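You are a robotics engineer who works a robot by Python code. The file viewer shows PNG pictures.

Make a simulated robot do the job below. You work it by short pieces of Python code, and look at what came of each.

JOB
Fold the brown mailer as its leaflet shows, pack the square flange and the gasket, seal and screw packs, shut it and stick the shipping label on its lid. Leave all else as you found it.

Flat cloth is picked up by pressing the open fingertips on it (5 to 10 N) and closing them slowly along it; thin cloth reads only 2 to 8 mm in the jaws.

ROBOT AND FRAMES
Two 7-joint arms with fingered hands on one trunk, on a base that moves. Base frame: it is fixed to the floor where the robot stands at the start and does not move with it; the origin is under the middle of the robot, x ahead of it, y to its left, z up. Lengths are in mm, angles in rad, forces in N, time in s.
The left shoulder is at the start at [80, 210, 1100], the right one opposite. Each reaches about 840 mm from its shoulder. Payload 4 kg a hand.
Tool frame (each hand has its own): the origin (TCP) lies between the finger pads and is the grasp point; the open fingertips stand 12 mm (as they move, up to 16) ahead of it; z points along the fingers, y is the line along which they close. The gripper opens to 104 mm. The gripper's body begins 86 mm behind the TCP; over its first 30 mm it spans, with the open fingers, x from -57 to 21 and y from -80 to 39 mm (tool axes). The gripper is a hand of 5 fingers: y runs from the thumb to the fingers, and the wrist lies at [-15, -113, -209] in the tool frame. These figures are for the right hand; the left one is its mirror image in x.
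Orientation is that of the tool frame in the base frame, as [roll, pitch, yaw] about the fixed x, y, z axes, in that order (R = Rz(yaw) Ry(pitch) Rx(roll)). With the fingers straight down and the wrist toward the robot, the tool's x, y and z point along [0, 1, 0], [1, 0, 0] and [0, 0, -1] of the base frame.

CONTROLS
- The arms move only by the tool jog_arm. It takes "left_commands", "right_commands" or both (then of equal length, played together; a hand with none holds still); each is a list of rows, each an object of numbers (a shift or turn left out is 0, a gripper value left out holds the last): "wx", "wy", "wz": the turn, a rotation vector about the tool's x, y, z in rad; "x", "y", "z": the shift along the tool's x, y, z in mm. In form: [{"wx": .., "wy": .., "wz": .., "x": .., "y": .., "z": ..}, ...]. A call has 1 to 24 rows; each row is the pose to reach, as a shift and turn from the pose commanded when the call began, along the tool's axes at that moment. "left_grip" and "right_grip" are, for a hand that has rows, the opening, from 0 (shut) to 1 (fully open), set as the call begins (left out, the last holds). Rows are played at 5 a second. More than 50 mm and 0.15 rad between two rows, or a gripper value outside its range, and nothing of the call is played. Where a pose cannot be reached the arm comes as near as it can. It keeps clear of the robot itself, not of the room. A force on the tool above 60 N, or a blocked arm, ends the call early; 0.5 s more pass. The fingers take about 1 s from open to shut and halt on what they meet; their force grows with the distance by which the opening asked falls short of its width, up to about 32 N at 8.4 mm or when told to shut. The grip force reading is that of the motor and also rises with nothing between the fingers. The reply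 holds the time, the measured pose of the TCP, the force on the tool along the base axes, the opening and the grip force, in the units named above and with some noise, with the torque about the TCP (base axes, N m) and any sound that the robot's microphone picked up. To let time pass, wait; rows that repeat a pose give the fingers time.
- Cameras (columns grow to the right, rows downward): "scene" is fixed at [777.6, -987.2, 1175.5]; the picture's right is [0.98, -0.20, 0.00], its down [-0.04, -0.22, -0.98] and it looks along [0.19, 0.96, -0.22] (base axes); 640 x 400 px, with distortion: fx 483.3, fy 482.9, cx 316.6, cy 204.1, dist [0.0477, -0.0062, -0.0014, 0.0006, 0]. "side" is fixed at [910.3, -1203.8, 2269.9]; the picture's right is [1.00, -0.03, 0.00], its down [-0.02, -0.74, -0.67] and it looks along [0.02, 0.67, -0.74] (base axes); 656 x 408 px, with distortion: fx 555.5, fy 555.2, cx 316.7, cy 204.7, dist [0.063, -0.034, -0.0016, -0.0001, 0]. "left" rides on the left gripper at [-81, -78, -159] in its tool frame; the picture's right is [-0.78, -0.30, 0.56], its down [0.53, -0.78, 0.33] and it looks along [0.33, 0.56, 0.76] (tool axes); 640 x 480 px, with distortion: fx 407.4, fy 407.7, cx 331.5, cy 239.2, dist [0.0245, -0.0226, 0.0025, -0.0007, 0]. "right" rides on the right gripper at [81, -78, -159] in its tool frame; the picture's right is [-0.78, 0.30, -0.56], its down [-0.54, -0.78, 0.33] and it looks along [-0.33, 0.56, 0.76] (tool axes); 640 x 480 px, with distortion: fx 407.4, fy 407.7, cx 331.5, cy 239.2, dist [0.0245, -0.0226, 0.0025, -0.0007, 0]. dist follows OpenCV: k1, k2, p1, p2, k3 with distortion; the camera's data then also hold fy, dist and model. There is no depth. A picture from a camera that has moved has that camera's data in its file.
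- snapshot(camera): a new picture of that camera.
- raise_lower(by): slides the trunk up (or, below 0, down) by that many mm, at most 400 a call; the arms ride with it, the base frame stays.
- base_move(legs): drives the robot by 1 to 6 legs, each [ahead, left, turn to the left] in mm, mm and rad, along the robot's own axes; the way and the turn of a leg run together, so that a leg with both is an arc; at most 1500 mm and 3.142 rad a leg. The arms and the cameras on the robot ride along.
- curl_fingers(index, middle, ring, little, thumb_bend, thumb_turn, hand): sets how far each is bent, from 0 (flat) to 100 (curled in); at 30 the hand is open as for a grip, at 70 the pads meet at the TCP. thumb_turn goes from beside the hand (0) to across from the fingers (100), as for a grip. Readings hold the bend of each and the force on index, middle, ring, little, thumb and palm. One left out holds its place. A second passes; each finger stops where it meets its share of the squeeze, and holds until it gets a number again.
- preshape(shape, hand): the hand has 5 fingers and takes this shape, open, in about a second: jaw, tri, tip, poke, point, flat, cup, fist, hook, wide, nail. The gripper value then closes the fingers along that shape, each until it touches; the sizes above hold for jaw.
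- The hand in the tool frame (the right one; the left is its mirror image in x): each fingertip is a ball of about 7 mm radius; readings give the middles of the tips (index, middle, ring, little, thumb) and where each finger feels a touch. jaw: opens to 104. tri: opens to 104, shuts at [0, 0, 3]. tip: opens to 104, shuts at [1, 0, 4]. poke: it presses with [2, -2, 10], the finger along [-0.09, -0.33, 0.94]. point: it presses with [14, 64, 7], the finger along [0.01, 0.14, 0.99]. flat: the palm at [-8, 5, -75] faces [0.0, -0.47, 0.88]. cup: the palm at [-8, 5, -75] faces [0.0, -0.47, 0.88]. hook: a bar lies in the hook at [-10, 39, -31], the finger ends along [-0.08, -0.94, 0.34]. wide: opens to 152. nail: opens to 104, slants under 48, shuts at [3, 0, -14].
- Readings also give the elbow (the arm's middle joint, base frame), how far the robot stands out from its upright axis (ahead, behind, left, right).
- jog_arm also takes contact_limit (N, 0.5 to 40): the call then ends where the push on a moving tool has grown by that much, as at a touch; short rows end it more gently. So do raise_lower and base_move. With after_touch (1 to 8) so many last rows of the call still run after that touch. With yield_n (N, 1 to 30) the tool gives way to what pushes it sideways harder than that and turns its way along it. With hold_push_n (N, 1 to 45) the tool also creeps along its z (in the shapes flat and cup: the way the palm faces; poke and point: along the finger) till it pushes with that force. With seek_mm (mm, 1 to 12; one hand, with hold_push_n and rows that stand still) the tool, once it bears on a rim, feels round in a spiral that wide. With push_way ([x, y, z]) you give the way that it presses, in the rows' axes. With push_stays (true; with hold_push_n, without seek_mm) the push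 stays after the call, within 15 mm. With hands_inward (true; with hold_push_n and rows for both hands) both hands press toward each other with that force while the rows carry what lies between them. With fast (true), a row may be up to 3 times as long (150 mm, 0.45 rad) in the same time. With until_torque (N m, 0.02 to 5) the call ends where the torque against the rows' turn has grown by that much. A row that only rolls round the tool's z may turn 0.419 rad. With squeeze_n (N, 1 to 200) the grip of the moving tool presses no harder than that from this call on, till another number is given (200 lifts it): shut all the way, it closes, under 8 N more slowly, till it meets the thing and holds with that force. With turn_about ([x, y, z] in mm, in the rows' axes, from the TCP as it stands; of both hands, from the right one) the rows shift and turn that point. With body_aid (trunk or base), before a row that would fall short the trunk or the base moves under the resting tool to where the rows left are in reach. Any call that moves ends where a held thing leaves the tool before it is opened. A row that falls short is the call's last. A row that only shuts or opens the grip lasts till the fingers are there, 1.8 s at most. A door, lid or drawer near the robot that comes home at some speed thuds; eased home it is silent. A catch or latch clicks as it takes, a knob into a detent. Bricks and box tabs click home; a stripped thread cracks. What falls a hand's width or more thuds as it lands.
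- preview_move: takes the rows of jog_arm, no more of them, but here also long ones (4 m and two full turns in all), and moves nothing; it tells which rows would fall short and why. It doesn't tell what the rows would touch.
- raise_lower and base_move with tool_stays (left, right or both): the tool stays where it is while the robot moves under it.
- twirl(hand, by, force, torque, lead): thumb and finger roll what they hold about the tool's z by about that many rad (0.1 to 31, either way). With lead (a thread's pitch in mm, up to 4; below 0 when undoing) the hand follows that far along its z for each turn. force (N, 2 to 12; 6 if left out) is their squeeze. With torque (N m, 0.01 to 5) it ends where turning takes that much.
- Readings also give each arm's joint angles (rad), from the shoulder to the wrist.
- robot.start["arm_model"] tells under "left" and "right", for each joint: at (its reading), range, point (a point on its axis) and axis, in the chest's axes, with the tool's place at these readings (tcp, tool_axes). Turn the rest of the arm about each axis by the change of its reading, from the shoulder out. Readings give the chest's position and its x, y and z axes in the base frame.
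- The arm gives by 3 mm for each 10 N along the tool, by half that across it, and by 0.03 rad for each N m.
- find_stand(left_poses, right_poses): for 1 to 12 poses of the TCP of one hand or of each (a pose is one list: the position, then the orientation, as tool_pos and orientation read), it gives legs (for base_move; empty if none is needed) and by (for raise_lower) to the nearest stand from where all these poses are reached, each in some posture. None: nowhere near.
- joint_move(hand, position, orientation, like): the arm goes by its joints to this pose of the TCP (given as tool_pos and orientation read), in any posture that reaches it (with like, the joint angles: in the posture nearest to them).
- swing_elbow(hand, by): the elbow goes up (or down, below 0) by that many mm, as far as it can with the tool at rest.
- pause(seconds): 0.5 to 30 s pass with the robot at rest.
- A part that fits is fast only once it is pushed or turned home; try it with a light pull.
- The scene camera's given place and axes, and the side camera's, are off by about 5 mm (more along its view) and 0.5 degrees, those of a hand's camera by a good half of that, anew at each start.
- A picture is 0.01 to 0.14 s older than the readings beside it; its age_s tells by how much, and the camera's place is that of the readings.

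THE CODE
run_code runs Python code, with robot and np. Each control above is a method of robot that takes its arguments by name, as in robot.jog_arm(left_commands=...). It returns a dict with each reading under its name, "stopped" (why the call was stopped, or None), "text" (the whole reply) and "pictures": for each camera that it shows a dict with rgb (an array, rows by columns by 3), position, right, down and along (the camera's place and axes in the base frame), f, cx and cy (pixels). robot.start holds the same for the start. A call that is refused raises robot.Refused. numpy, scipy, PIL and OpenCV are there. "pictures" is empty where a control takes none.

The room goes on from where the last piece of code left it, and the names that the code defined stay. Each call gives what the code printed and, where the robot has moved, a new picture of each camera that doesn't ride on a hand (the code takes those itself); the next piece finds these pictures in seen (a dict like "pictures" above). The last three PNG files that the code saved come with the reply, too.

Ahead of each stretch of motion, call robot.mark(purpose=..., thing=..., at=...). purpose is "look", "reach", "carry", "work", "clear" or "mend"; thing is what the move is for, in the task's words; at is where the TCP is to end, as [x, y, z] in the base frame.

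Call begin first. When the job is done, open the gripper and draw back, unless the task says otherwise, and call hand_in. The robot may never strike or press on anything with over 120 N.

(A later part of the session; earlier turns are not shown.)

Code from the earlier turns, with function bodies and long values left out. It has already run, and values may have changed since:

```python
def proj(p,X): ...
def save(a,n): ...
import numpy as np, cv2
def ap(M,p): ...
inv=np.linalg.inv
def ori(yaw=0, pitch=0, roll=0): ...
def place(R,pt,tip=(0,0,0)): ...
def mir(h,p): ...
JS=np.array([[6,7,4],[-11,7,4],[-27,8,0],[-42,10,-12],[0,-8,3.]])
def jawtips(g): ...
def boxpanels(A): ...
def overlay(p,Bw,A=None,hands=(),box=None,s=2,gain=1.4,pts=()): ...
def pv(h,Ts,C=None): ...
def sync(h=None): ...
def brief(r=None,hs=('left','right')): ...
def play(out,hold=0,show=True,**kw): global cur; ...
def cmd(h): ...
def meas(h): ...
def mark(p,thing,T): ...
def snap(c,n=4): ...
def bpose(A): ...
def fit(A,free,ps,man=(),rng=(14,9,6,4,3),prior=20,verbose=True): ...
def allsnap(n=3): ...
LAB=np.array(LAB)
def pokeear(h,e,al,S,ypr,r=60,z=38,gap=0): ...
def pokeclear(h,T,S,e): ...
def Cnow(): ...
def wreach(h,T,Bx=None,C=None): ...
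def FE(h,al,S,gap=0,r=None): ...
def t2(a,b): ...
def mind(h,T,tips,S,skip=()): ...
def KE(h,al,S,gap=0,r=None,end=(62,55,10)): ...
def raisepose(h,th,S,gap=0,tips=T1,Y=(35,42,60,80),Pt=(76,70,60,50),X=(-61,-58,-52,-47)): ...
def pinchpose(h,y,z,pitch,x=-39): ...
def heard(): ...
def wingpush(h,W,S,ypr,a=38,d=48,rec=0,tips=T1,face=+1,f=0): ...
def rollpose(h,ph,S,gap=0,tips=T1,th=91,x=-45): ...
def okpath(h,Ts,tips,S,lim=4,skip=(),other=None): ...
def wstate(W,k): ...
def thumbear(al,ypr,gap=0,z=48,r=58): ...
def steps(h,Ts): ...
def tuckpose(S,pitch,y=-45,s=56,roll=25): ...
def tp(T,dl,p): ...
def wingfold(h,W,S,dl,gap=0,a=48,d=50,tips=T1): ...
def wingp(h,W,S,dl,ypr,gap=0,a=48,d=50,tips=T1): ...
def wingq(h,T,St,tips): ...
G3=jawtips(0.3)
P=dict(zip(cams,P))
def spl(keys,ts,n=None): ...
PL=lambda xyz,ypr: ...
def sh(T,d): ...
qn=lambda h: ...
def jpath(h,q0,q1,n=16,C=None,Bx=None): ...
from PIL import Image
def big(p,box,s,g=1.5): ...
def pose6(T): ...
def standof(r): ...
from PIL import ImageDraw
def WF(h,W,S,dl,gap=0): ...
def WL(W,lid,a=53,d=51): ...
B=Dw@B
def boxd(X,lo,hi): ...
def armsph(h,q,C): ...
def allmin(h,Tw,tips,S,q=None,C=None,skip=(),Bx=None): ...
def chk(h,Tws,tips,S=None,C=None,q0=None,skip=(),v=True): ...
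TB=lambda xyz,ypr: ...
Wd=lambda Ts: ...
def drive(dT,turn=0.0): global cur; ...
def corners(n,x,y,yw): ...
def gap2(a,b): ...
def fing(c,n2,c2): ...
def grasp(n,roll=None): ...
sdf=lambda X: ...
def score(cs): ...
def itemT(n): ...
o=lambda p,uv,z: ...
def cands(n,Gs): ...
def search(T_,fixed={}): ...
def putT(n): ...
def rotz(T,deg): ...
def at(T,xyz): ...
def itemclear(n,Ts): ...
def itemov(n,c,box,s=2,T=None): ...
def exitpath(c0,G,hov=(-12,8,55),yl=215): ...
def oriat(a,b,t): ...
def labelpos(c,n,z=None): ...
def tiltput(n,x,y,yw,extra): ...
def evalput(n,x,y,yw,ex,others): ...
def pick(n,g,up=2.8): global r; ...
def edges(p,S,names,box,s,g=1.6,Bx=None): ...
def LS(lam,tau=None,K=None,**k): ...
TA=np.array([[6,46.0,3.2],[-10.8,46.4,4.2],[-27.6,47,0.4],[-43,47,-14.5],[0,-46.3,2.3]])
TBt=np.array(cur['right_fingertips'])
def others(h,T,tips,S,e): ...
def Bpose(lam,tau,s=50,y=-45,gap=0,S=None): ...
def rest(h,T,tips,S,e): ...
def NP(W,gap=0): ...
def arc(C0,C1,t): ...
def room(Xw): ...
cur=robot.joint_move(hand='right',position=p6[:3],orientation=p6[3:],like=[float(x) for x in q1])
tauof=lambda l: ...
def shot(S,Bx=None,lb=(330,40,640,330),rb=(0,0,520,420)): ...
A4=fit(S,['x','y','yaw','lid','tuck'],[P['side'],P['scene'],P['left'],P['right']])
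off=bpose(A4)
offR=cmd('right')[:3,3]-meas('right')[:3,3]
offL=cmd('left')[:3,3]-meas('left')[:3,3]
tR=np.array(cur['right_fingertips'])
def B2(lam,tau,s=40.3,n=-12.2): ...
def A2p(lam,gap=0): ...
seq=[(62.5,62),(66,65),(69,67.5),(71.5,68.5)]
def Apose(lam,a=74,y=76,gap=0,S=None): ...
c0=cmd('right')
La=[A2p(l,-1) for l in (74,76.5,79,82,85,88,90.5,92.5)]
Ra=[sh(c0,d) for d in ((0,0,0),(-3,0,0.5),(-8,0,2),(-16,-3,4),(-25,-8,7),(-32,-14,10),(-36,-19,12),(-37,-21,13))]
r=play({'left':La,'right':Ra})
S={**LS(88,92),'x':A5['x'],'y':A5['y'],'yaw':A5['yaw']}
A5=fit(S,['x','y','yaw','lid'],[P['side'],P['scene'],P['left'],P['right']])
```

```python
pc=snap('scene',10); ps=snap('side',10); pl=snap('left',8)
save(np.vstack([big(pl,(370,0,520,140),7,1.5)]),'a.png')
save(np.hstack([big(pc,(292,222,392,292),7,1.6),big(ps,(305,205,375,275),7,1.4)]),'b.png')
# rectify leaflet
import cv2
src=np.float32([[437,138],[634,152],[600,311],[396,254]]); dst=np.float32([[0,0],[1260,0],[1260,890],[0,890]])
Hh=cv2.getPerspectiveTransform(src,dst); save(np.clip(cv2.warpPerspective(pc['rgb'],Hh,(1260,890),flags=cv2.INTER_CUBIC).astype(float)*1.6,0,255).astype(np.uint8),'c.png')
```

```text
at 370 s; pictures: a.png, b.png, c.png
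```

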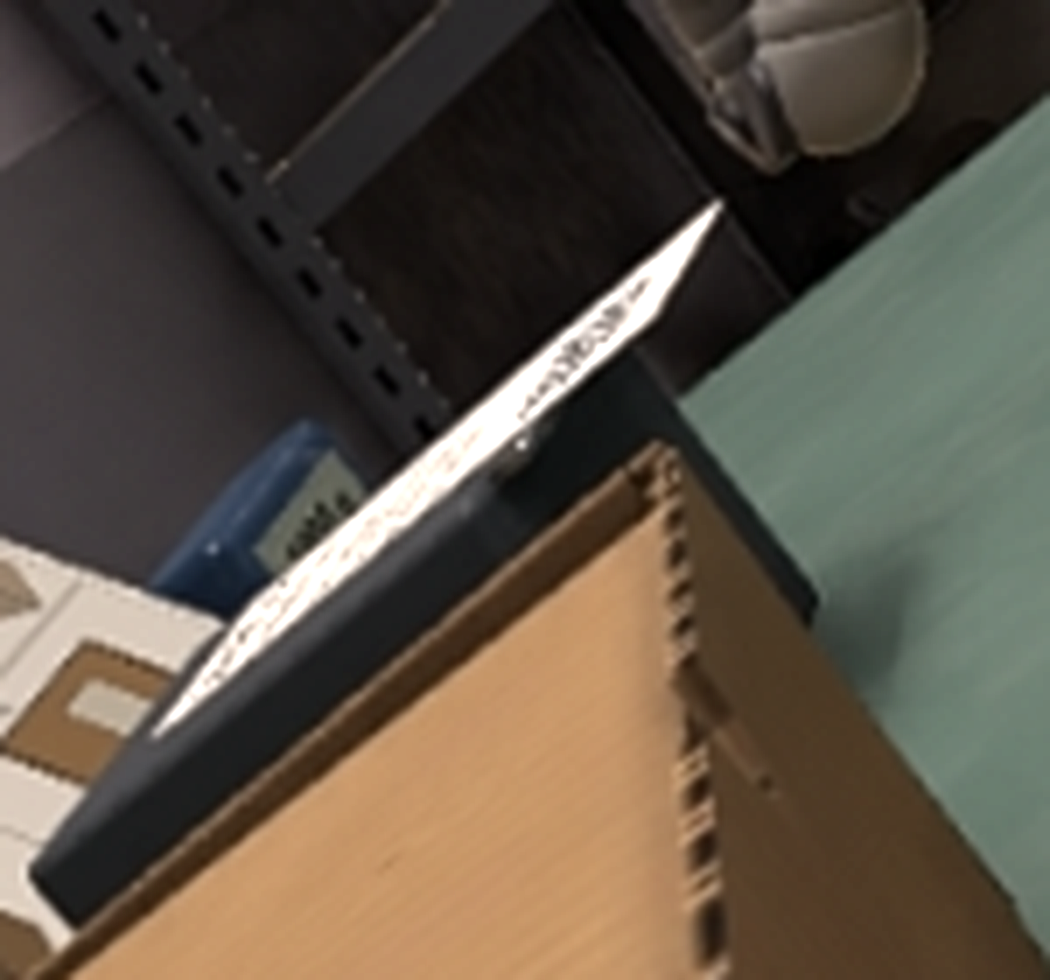

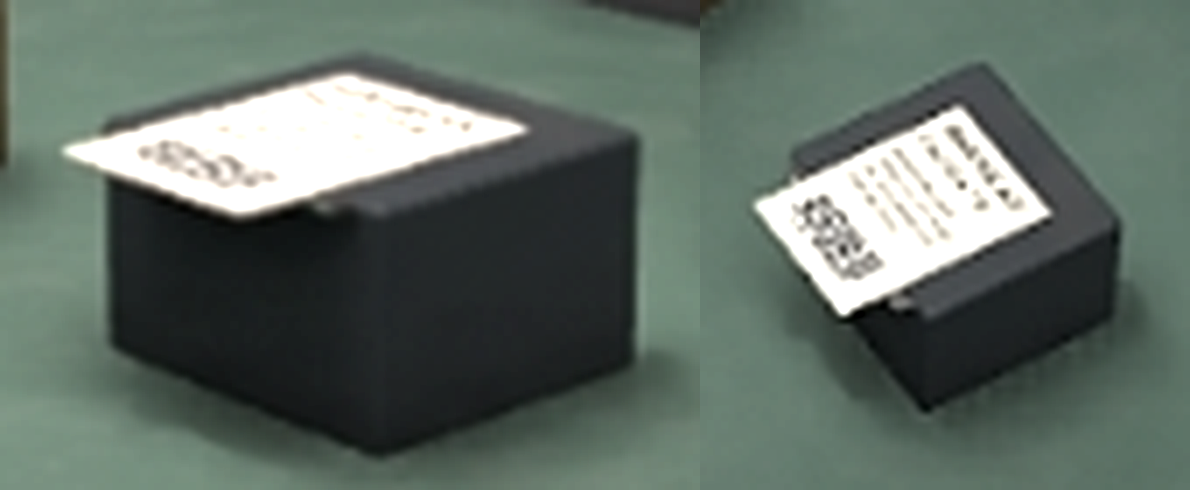

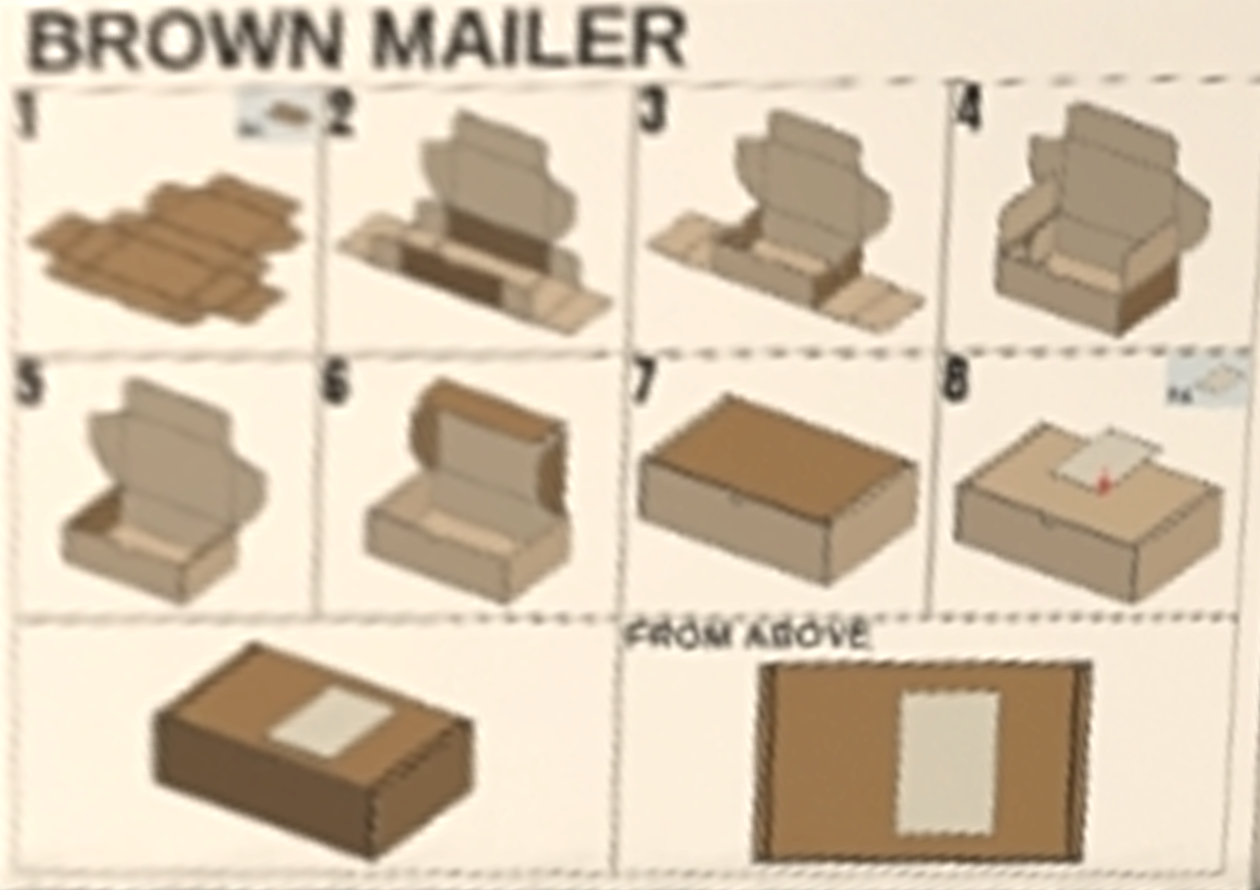

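```python
A=LS(91,90); A['K']=89.5
LB=ap(inv(B),np.array(LAB)); print(np.round(LB,1).tolist())
e0=(LB[0]+LB[3])/2; ax=((LB[1]+LB[2])/2-e0); lyaw=np.rad2deg(np.arctan2(ax[1],ax[0])); ax=ax/np.linalg.norm(ax); print(np.round(e0,1),lyaw)
def labelgrip(back,pitch=61): return place(ori(lyaw,pitch,0),e0+ax*[1,1,0]*(14-back)+[0,0,1.5],(0,0,3))
sync('right'); c0=cmd('right'); Gp=labelgrip(48)
Rk=[c0,at(oriat(c0,Gp,.3),(-155,-140,88)),at(oriat(c0,Gp,.8),(-150,-270,82)),Gp]
Rp=spl(Rk,[0,4,8,11])
l0=cmd('left')
Lk=[l0,sh(l0,(0,0,3)),sh(l0,(0,0,7)),sh(l0,(0,1,14)),sh(l0,(3,6,35)),PL((30,112,135),(-78,22,4)),PL((42,92,150),(-74,12,3))]
Lp=spl(Lk,[0,1,2,3,5,9,11])
print(steps('left',Lp),steps('right',Rp))
_,m1=chk('left',Wd(Lp),TA,skip=('lid',)); qq,m2=chk('right',Wd(Rp),G3); chk('right',Wd([labelgrip(0)]),G3,q0=qq,skip=('label',))
a=pv('left',Wd(Lp))['text']; b=pv('right',Wd(Rp+[labelgrip(0)]))['text']; print(a[:100],b[:300])
```

```text
[[-78.9, -284.3, 74.6], [32.6, -308.6, 78.0], [16.5, -383.9, 77.9], [-92.8, -358.4, 74.2]]
[ -85.9 -321.4   74.4] -12.710916599590567
(np.float64(15.263951381752982), 0.09342587311157889) (np.float64(37.06947015440856), 0.05919707073263623)
left [14.8, 14.8, 15.8, 18.6, 20.8, 22.0, 24.3, 30.9, 39.2, 46.5, 54.0] (14.8, 'Sl', 'thumb3') err 0.0 q [0.91, 1.19, -1.06, 1.68, 1.5, -1.29, -0.42] q4 [1.7 1.8] elbow z 836
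right [47.4, 50.6, 53.0, 55.4, 61.3, 59.2, 56.8, 49.3, 41.7, 30.1, 17.8] (17.8, 'label', 'index3') err 0.0 q [1.55, 1.34, -2.45, 2.01, -1.37, -1.03, 2.43] q4 [2.  2.4] elbow z 1001
right [9.4] (9.4, 'stand', 'middle3') err 0.0 q [1.42, 1.3, -2.31, 1.91, -1.26, -0.96, 2.41] q4 [1.9 1.9] elbow z 1029
every row is in reach
left fingertips at the last pose, as now bent (base frame): [[809.0, 272.0, 95 every row is in reach
right fingertips at the last pose, as now bent (base frame): [[980.0, -69.0, 914.0], [988.0, -84.0, 914.0], [993.0, -99.0, 917.0], [991.0, -118.0, 925.0], [945.0, -95.0, 839.0]]
at 370 s; pictures: scene, side
```

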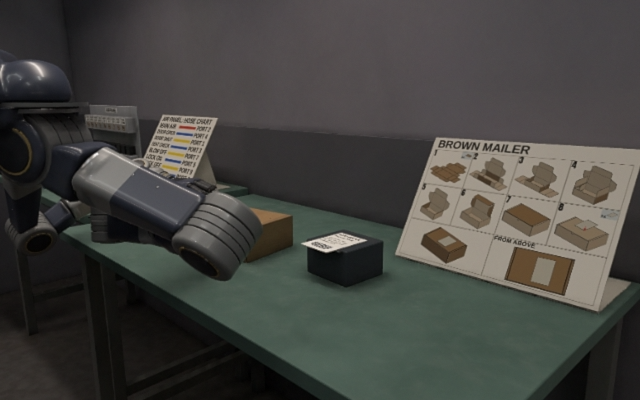

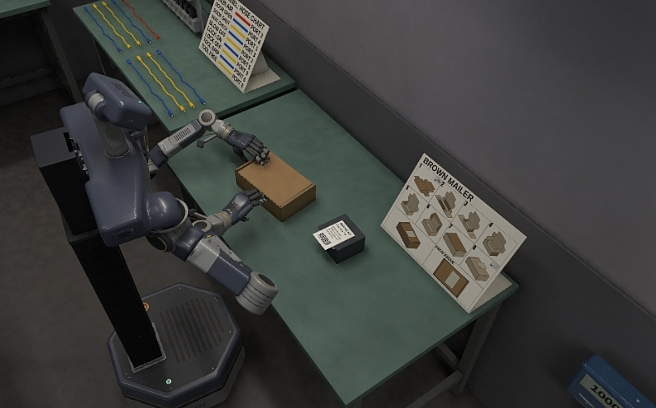

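```python
assert m1[0]>10 and m2[0]>12 and a.startswith('every') and b.startswith('every')
mark('reach','shipping label',labelgrip(0))
r=play({'left':Lp[:3],'right':Rp[:3]},right_grip=0.3)
P['right']=snap('right',2); P['left']=snap('left',2)
save(big(P['left'],(200,40,640,400),3,1.6),'a.png'); save(big(P['right'],(0,0,640,480),2,1.4),'b.png')
```

```text
t 372.1 stopped: None []
  left tcp [  5.  114.8  71.1] ypr [-81.6  37.8   5.9] cmd-meas [ 0.7  1.1 -2.2] F [-0.6  0.5  0.2] w 80.6 ff [0.0, 0.0, 0.0, 0.0, 0.1, 0.1]
    tips [[4.9, 75.7, 95.7], [21.8, 78.0, 97.4], [37.6, 82.9, 101.8], [50.5, 95.1, 114.2], [-0.9, 150.4, 38.9]] elbow [-293.  411.   36.] q [1.27, 0.57, -1.09, 1.73, 1.66, -1.25, -1.13]
  right tcp [-153.3 -116.8   87.2] ypr [ 6.1 46.7 -3.3] cmd-meas [-1.4  0.4  0.1] F [-1.2 -0.9  0.5] w 31.9 ff [0.0, 0.0, 0.0, 0.1, 0.0, 0.0]
    tips [[-135.8, -109.8, 100.2], [-134.2, -125.7, 101.0], [-135.4, -141.6, 105.2], [-142.0, -158.4, 115.6], [-166.6, -119.3, 68.2]] elbow [-446. -428.  234.] q [1.13, 1.31, -2.54, 2.42, -0.96, -1.25, 1.85]
  note: ["left joints allow a turn about the tool's z of: [2.618, -2.443]", "right joints allow a turn about the tool's z of: [3.316, -0.524]"]
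at 372 s; pictures: scene, side, a.png, b.png
```

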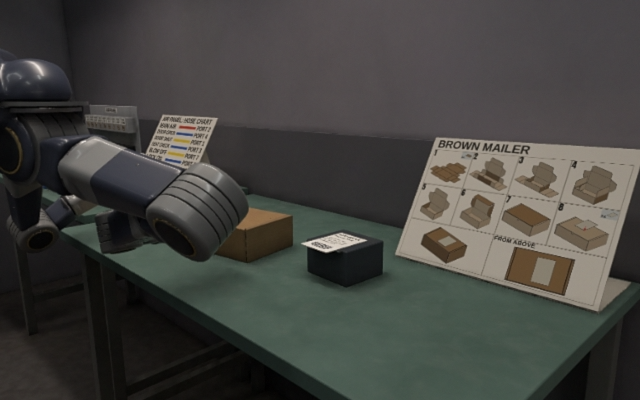

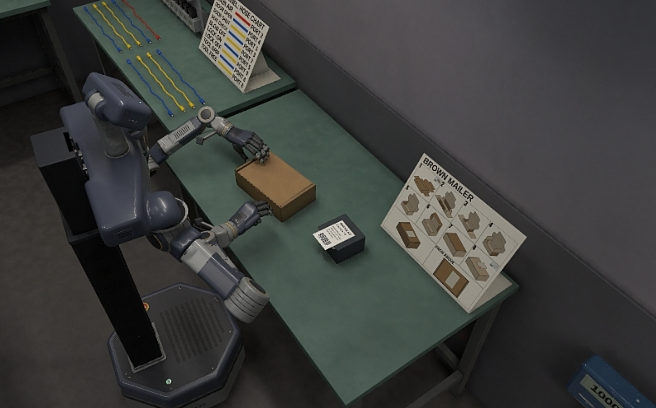

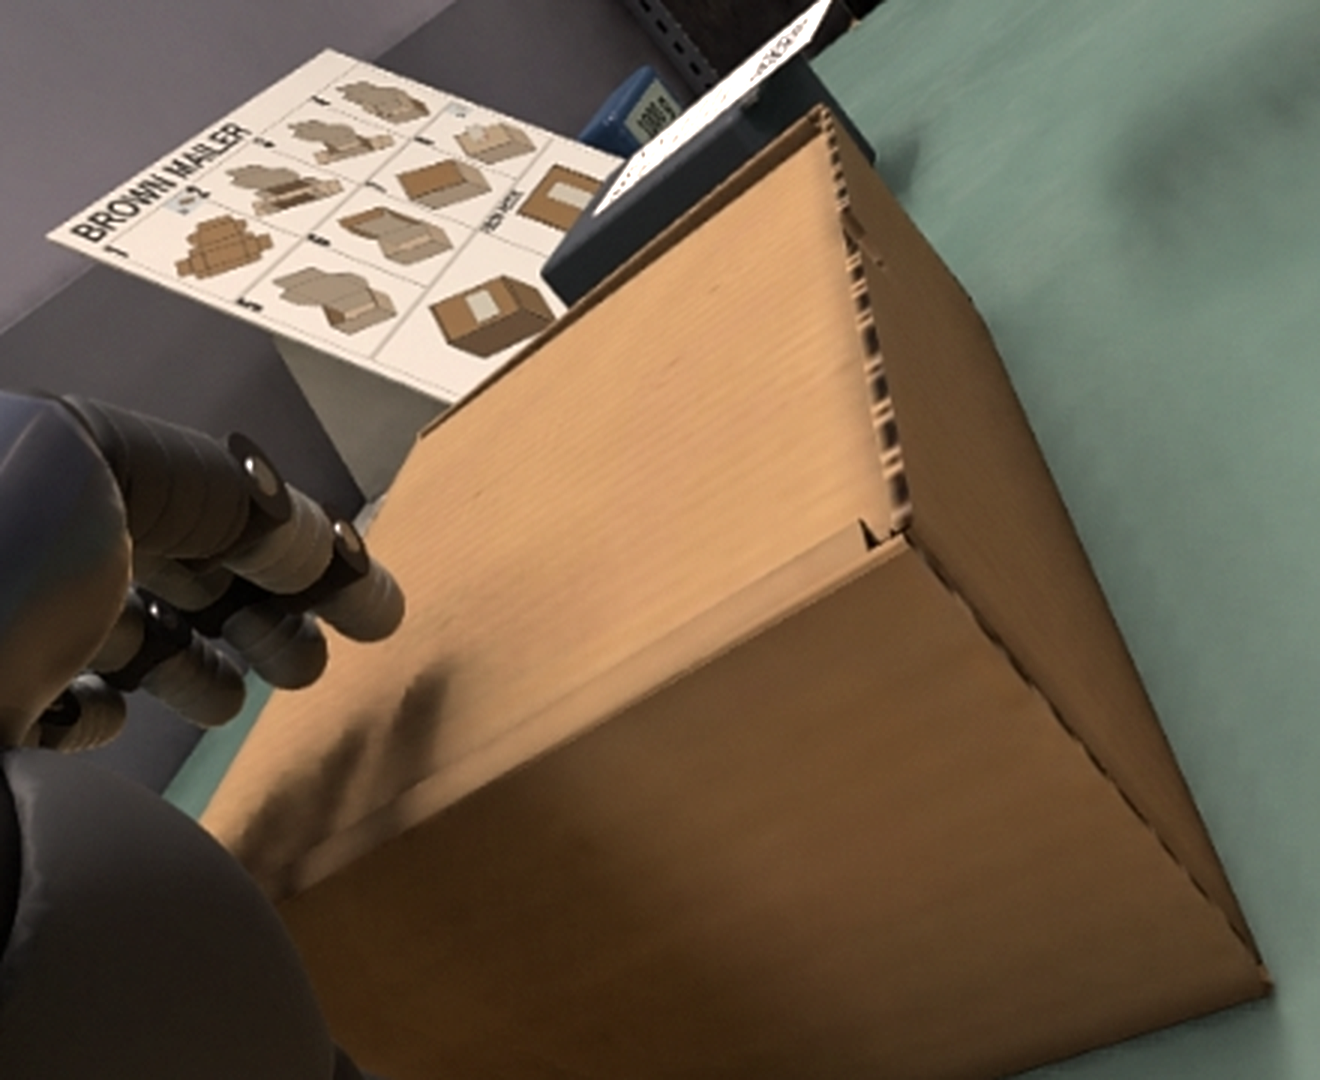

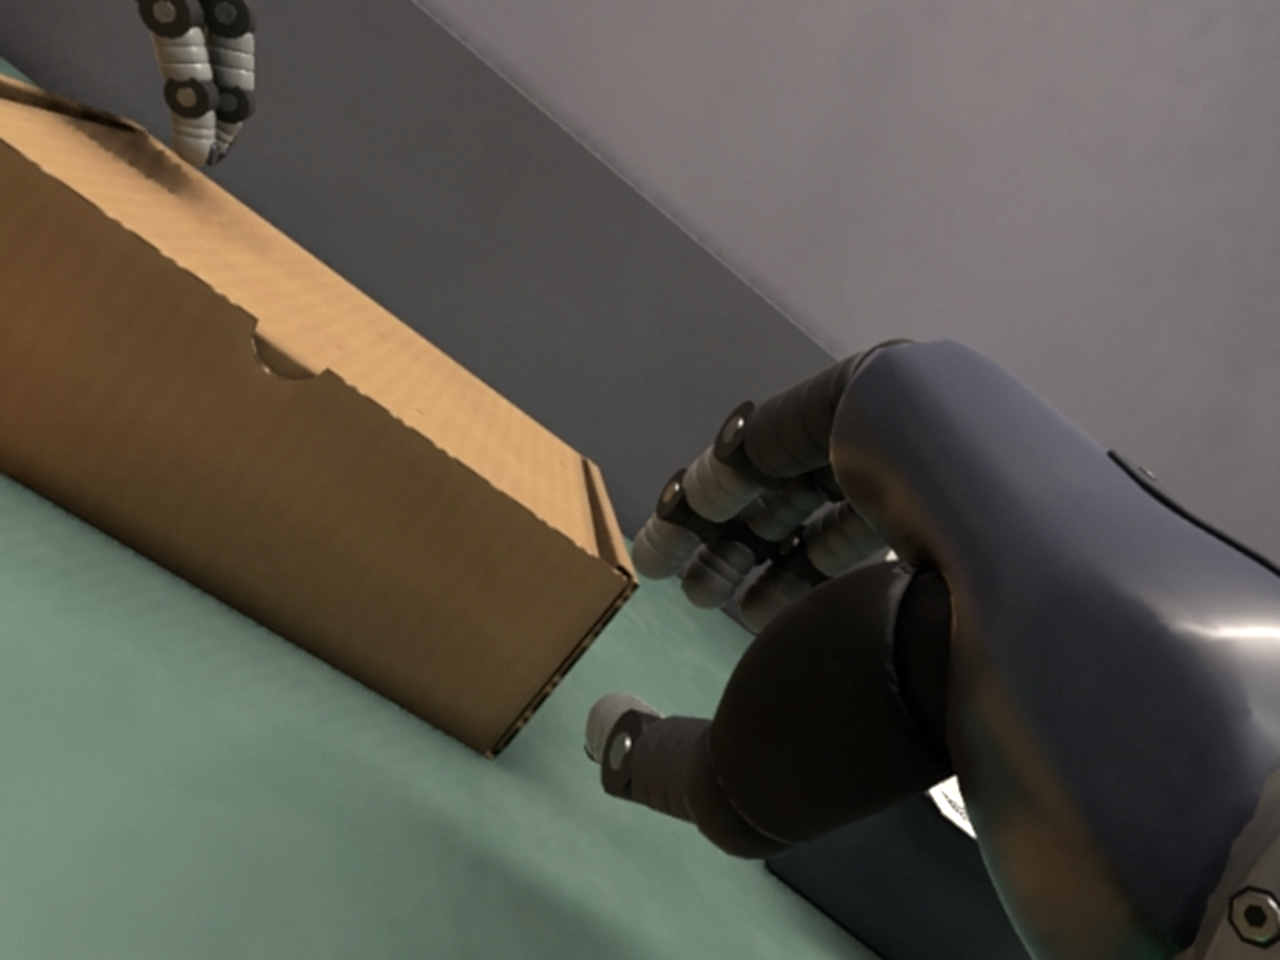

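```python
r=play({'left':Lp[3:],'right':Rp[3:]})
allsnap(4)
def marks(p,X,box,s,g=1.5,closed=True):
    im=Image.fromarray(big(p,box,s,g)); dr=ImageDraw.Draw(im); X=np.array(X)
    uv=(np.array(proj(p,ap(B,np.vstack([X,X[:1]]))))+.5-np.array(box[:2]))*s; dr.line([tuple(u) for u in uv],fill=(0,255,255)); return np.array(im)
save(marks(P['right'],LB,(160,160,480,440),4),'a.png')
print(np.round(proj(P['left'],ap(B,LB))))
save(big(P['left'],(0,0,640,480),2,1.3),'b.png'); save(marks(P['side'],LB,(280,205,375,290),10,1.4),'c.png')
```

```text
t 374.3 stopped: None []
  left tcp [ 41.7  89.6 153.2] ypr [-74.2  12.1   3.2] cmd-meas [ 0.3  2.4 -3.2] F [ 0.   0.  -0.8] w 80.6 ff [0.0, 0.0, 0.0, 0.1, 0.1, 0.0]
    tips [[48.4, 44.2, 158.9], [65.1, 47.9, 159.6], [81.0, 52.6, 163.9], [94.7, 60.3, 178.8], [28.2, 134.1, 139.9]] elbow [-151.  447.  178.] q [0.91, 1.2, -1.05, 1.69, 1.5, -1.29, -0.41]
  right tcp [-121.8 -311.9   77.7] ypr [-12.6  60.9  -0.2] cmd-meas [ 0.2 -1.4 -0.3] F [-0.5 -0.1  0.6] w 32.0 ff [0.0, 0.0, 0.0, 0.0, 0.0, 0.0]
    tips [[-105.8, -309.0, 96.1], [-109.8, -325.4, 95.2], [-116.3, -340.2, 98.2], [-129.6, -354.4, 105.7], [-130.7, -309.8, 55.4]] elbow [-583. -409.  228.] q [1.61, 1.29, -2.43, 2.02, -1.41, -0.97, 2.42]
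  note: ["left joints allow a turn about the tool's z of: [2.618, -3.142]", "right joints allow a turn about the tool's z of: [1.745, -1.047]"]
[[502. -52.]
 [398.   9.]
 [406. -31.]
 [501. -91.]]
at 374 s; pictures: scene, side, a.png, b.png, c.png
```

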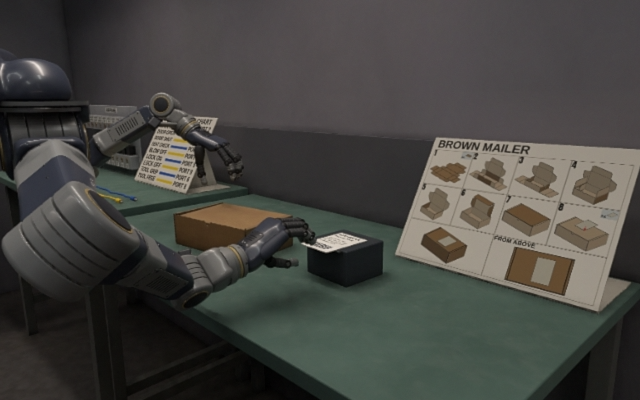

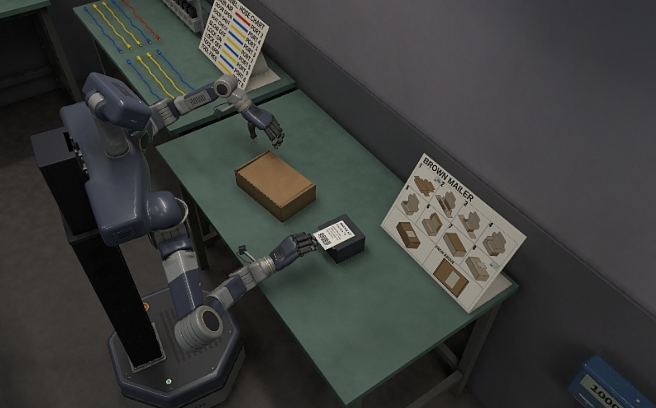

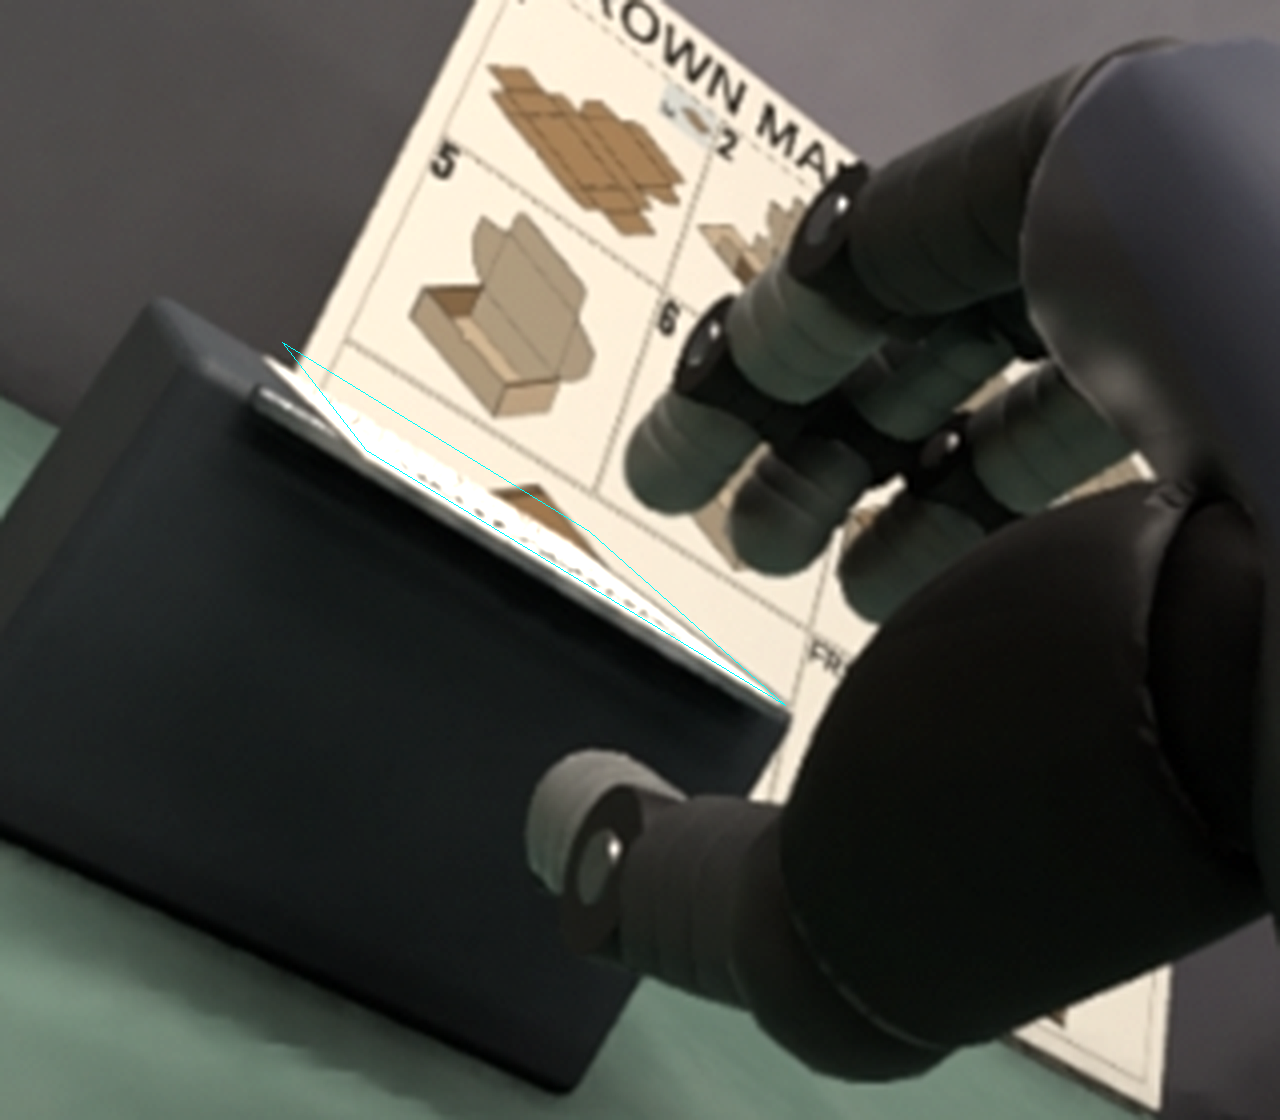

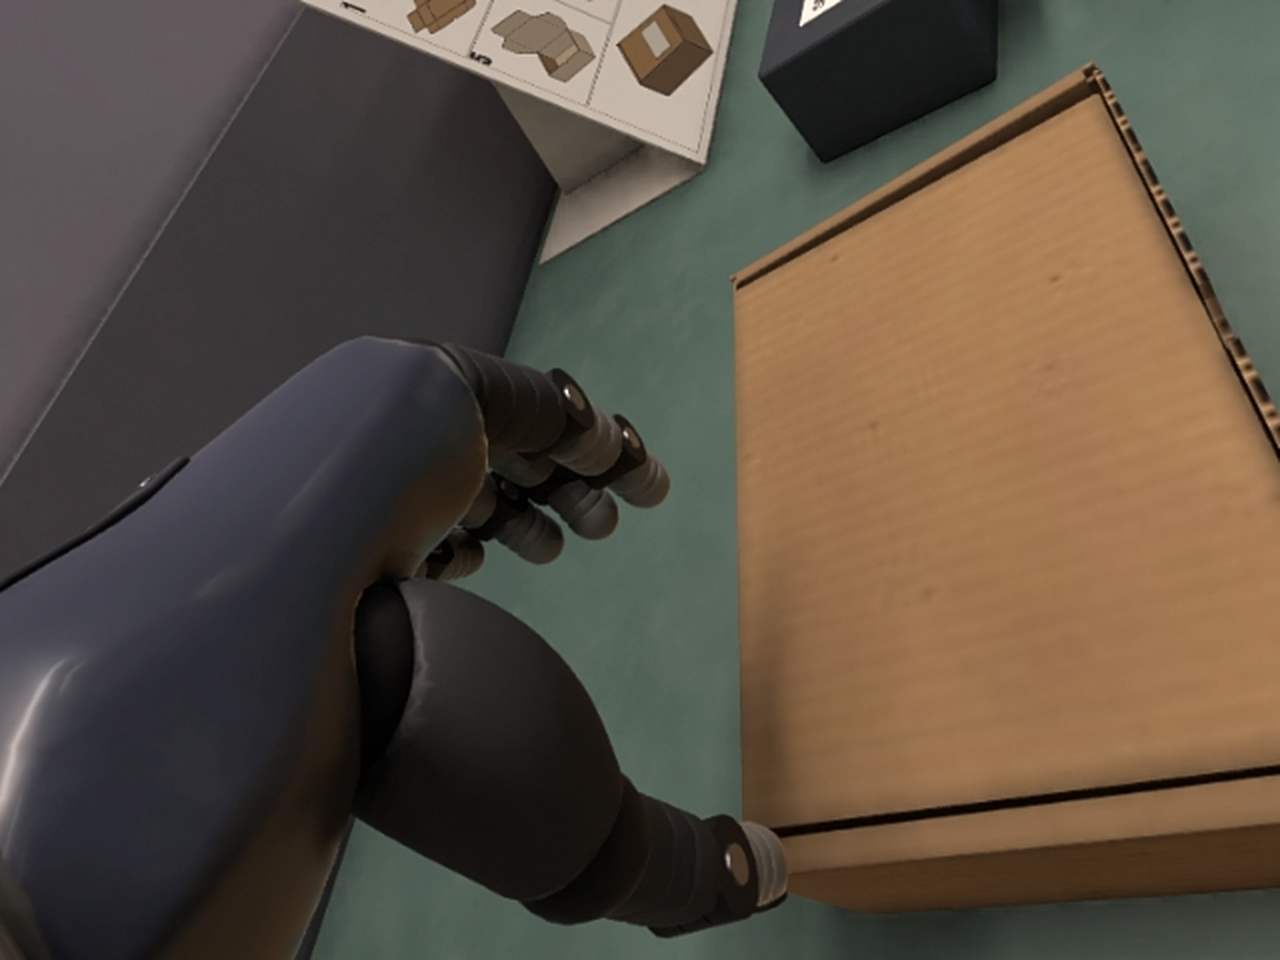

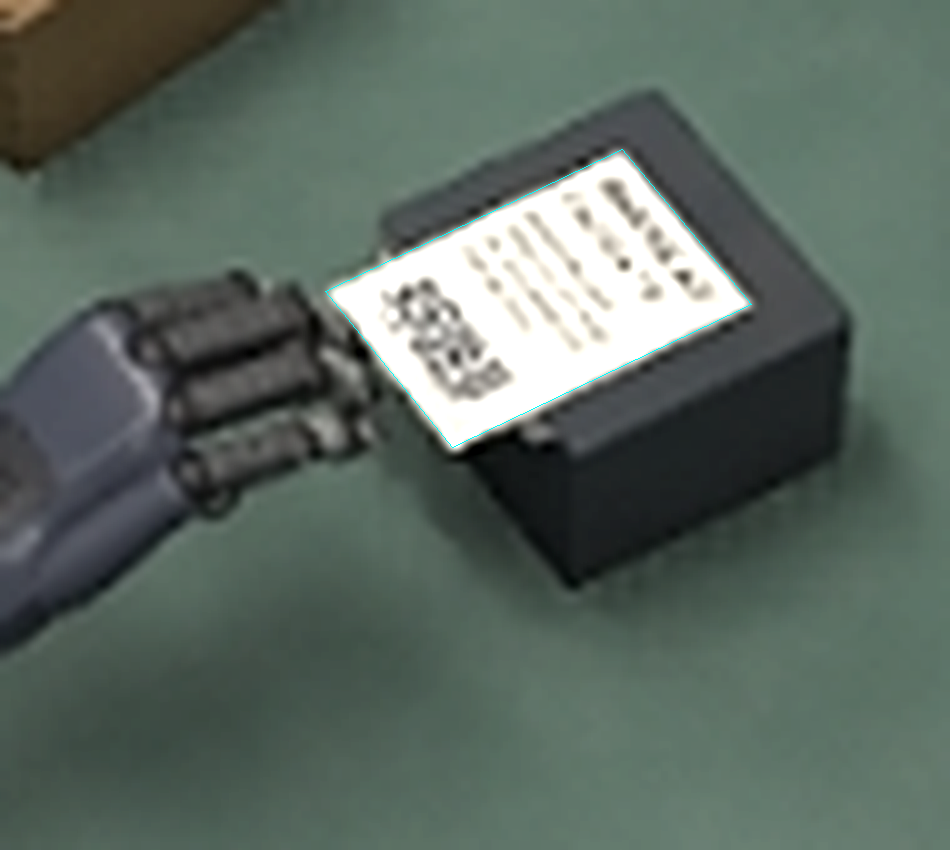

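```python
allsnap(3)
from PIL import Image
save(P['right']['rgb'],'a.png'); save(P['left']['rgb'],'b.png'); save(P['side']['rgb'],'c.png')
```

```text
at 374 s; pictures: a.png, b.png, c.png
```

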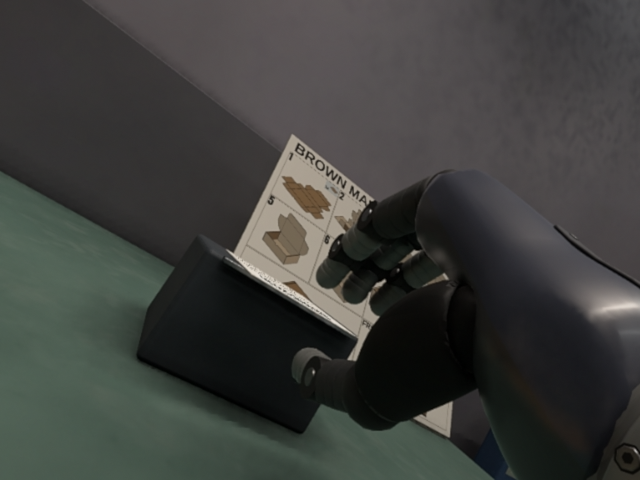

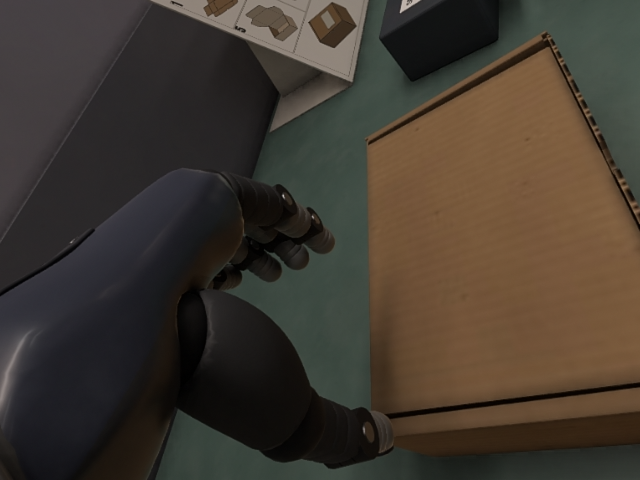

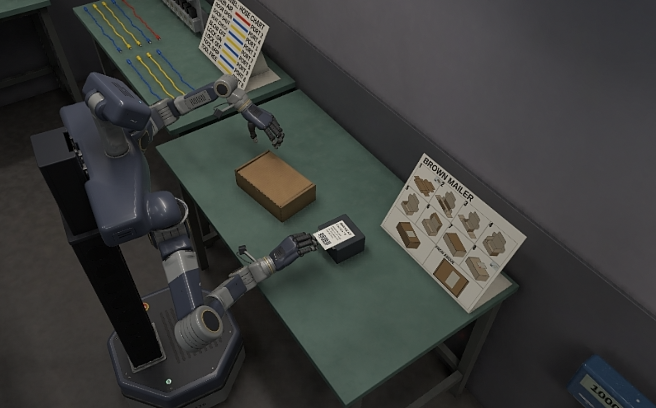

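```python
s=snap('side',8); c=snap('scene',8)
save(big(s,(370,140,540,320),6,1.5),'a.png')
save(big(s,(220,130,400,290),6,1.6),'b.png')
save(c['rgb'],'c.png')
print(brief())
print(LB, e0, ax, lyaw)
print(cmd('right'), meas('right'))
print(cmd('left'), meas('left'))
import inspect
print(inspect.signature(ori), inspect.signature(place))
print(jawtips(0.3), JS)
```

```text
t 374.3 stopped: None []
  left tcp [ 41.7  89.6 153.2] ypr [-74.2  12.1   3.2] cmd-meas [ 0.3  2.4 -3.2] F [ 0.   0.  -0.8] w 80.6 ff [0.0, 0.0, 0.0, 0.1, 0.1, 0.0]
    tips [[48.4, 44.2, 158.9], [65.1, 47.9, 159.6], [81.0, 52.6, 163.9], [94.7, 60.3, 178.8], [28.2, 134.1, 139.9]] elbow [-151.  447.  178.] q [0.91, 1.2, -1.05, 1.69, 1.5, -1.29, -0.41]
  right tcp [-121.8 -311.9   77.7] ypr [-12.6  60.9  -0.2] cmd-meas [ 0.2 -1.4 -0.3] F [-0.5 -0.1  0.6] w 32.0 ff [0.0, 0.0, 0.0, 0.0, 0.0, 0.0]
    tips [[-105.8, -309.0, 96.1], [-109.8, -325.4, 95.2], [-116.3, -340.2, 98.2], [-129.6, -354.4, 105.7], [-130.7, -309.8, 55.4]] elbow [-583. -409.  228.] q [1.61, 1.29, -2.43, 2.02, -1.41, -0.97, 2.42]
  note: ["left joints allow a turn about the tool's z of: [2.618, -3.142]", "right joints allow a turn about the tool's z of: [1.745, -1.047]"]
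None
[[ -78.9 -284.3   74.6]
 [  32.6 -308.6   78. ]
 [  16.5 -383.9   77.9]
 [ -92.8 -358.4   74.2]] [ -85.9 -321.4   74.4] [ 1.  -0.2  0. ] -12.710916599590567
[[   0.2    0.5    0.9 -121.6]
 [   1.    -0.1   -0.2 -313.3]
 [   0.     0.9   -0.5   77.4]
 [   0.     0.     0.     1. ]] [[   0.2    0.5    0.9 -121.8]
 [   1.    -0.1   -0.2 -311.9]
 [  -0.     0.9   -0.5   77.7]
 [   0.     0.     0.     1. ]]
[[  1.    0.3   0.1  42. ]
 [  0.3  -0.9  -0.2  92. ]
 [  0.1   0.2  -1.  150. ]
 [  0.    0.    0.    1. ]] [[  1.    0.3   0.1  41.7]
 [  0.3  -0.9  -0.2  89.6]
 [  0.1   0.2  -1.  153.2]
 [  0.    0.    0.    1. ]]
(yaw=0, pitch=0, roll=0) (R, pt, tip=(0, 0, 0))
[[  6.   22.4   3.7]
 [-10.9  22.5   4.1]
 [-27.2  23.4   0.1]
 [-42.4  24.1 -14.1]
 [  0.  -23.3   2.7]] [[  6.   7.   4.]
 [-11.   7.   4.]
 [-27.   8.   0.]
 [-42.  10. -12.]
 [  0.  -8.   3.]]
at 374 s; pictures: a.png, b.png, c.png
```

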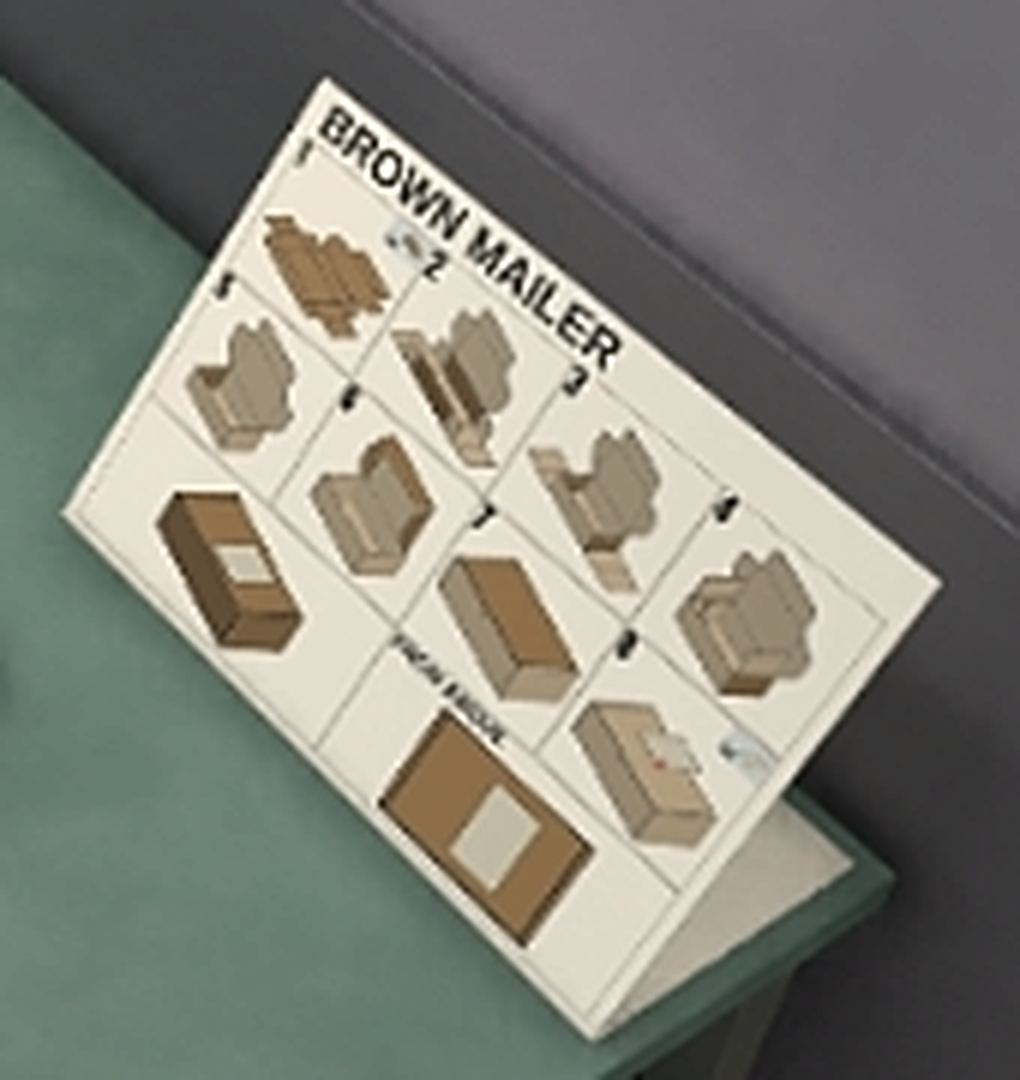

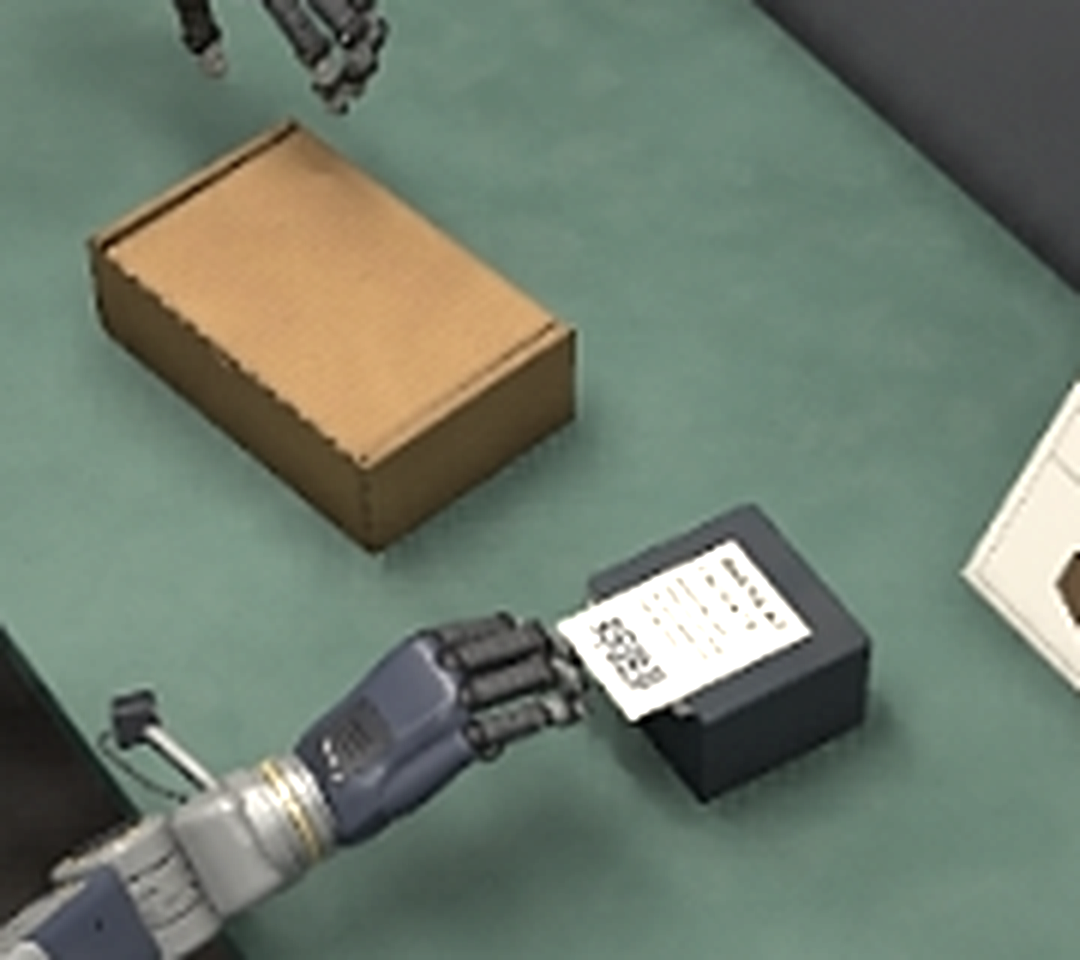

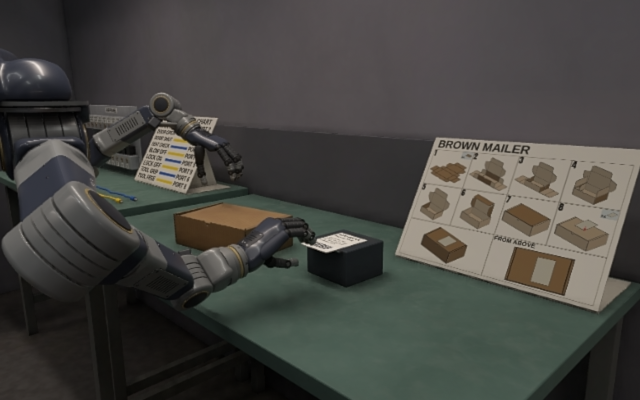

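```python
sync('right')
T1=labelgrip(0)
rows=spl([cmd('right'),T1],[0,4])
rows=[oriat(cmd('right'),T1,t) if False else r for r,t in zip(rows,[0]*4)]
# ease out
T0=cmd('right')
rows=[at(T1,T0[:3,3]+(T1[:3,3]-T0[:3,3])*f) for f in (0.3,0.62,0.87,1.0)]
print(steps('right',rows)); chk('right',Wd(rows),jawtips(0.3),skip=('label',))
print(pv('right',Wd(rows))['text'][:300])
mark('reach','shipping label',T1)
r=play({'right':rows})
allsnap(3)
save(big(P['right'],(120,130,480,450),3,1.6),'a.png')
save(big(P['scene'],(230,200,400,300),6,1.8),'b.png')
save(big(P['side'],(270,190,390,280),8,1.5),'c.png')
```

```text
(np.float64(15.517403526951727), 0.002936482583229113)
right [29.4, 16.7, 10.2, 9.4] (9.4, 'stand', 'middle3') err 0.0 q [1.47, 1.25, -2.29, 1.91, -1.3, -0.91, 2.38] q4 [1.9 2. ] elbow z 1015
every row is in reach
right fingertips at the last pose, as now bent (base frame): [[973.0, -75.0, 897.0], [981.0, -89.0, 897.0], [985.0, -105.0, 899.0], [985.0, -124.0, 907.0], [955.0, -91.0, 856.0]]
t 375.6 stopped: None []
  left tcp [ 42.2  89.3 152.9] ypr [-74.2  12.2   3.2] cmd-meas [-0.2  2.7 -2.9] F [-0.5 -0.3  0.1] w 80.6 ff [0.0, 0.1, 0.0, 0.0, 0.0, 0.2]
    tips [[48.8, 44.0, 158.7], [65.5, 47.6, 159.3], [81.5, 52.3, 163.6], [95.1, 60.1, 178.5], [28.7, 133.8, 139.5]] elbow [-153.  447.  178.] q [0.91, 1.2, -1.05, 1.69, 1.5, -1.29, -0.41]
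  right tcp [ -73.6 -324.6   75.9] ypr [-12.5  60.9  -0.1] cmd-meas [-1.2  0.7  1.5] F [-0.4  0.3  0.7] w 32.0 ff [0.0, 0.0, 0.1, 0.1, 0.0, 0.1]
    tips [[-57.6, -321.7, 94.3], [-61.6, -338.1, 93.4], [-68.0, -353.0, 96.4], [-81.2, -367.2, 103.9], [-82.5, -322.5, 53.7]] elbow [-547. -416.  215.] q [1.48, 1.25, -2.29, 1.91, -1.3, -0.9, 2.39]
  note: ["right joints allow a turn about the tool's z of: [2.967, -1.047]"]
at 376 s; pictures: scene, side, a.png, b.png, c.png
```

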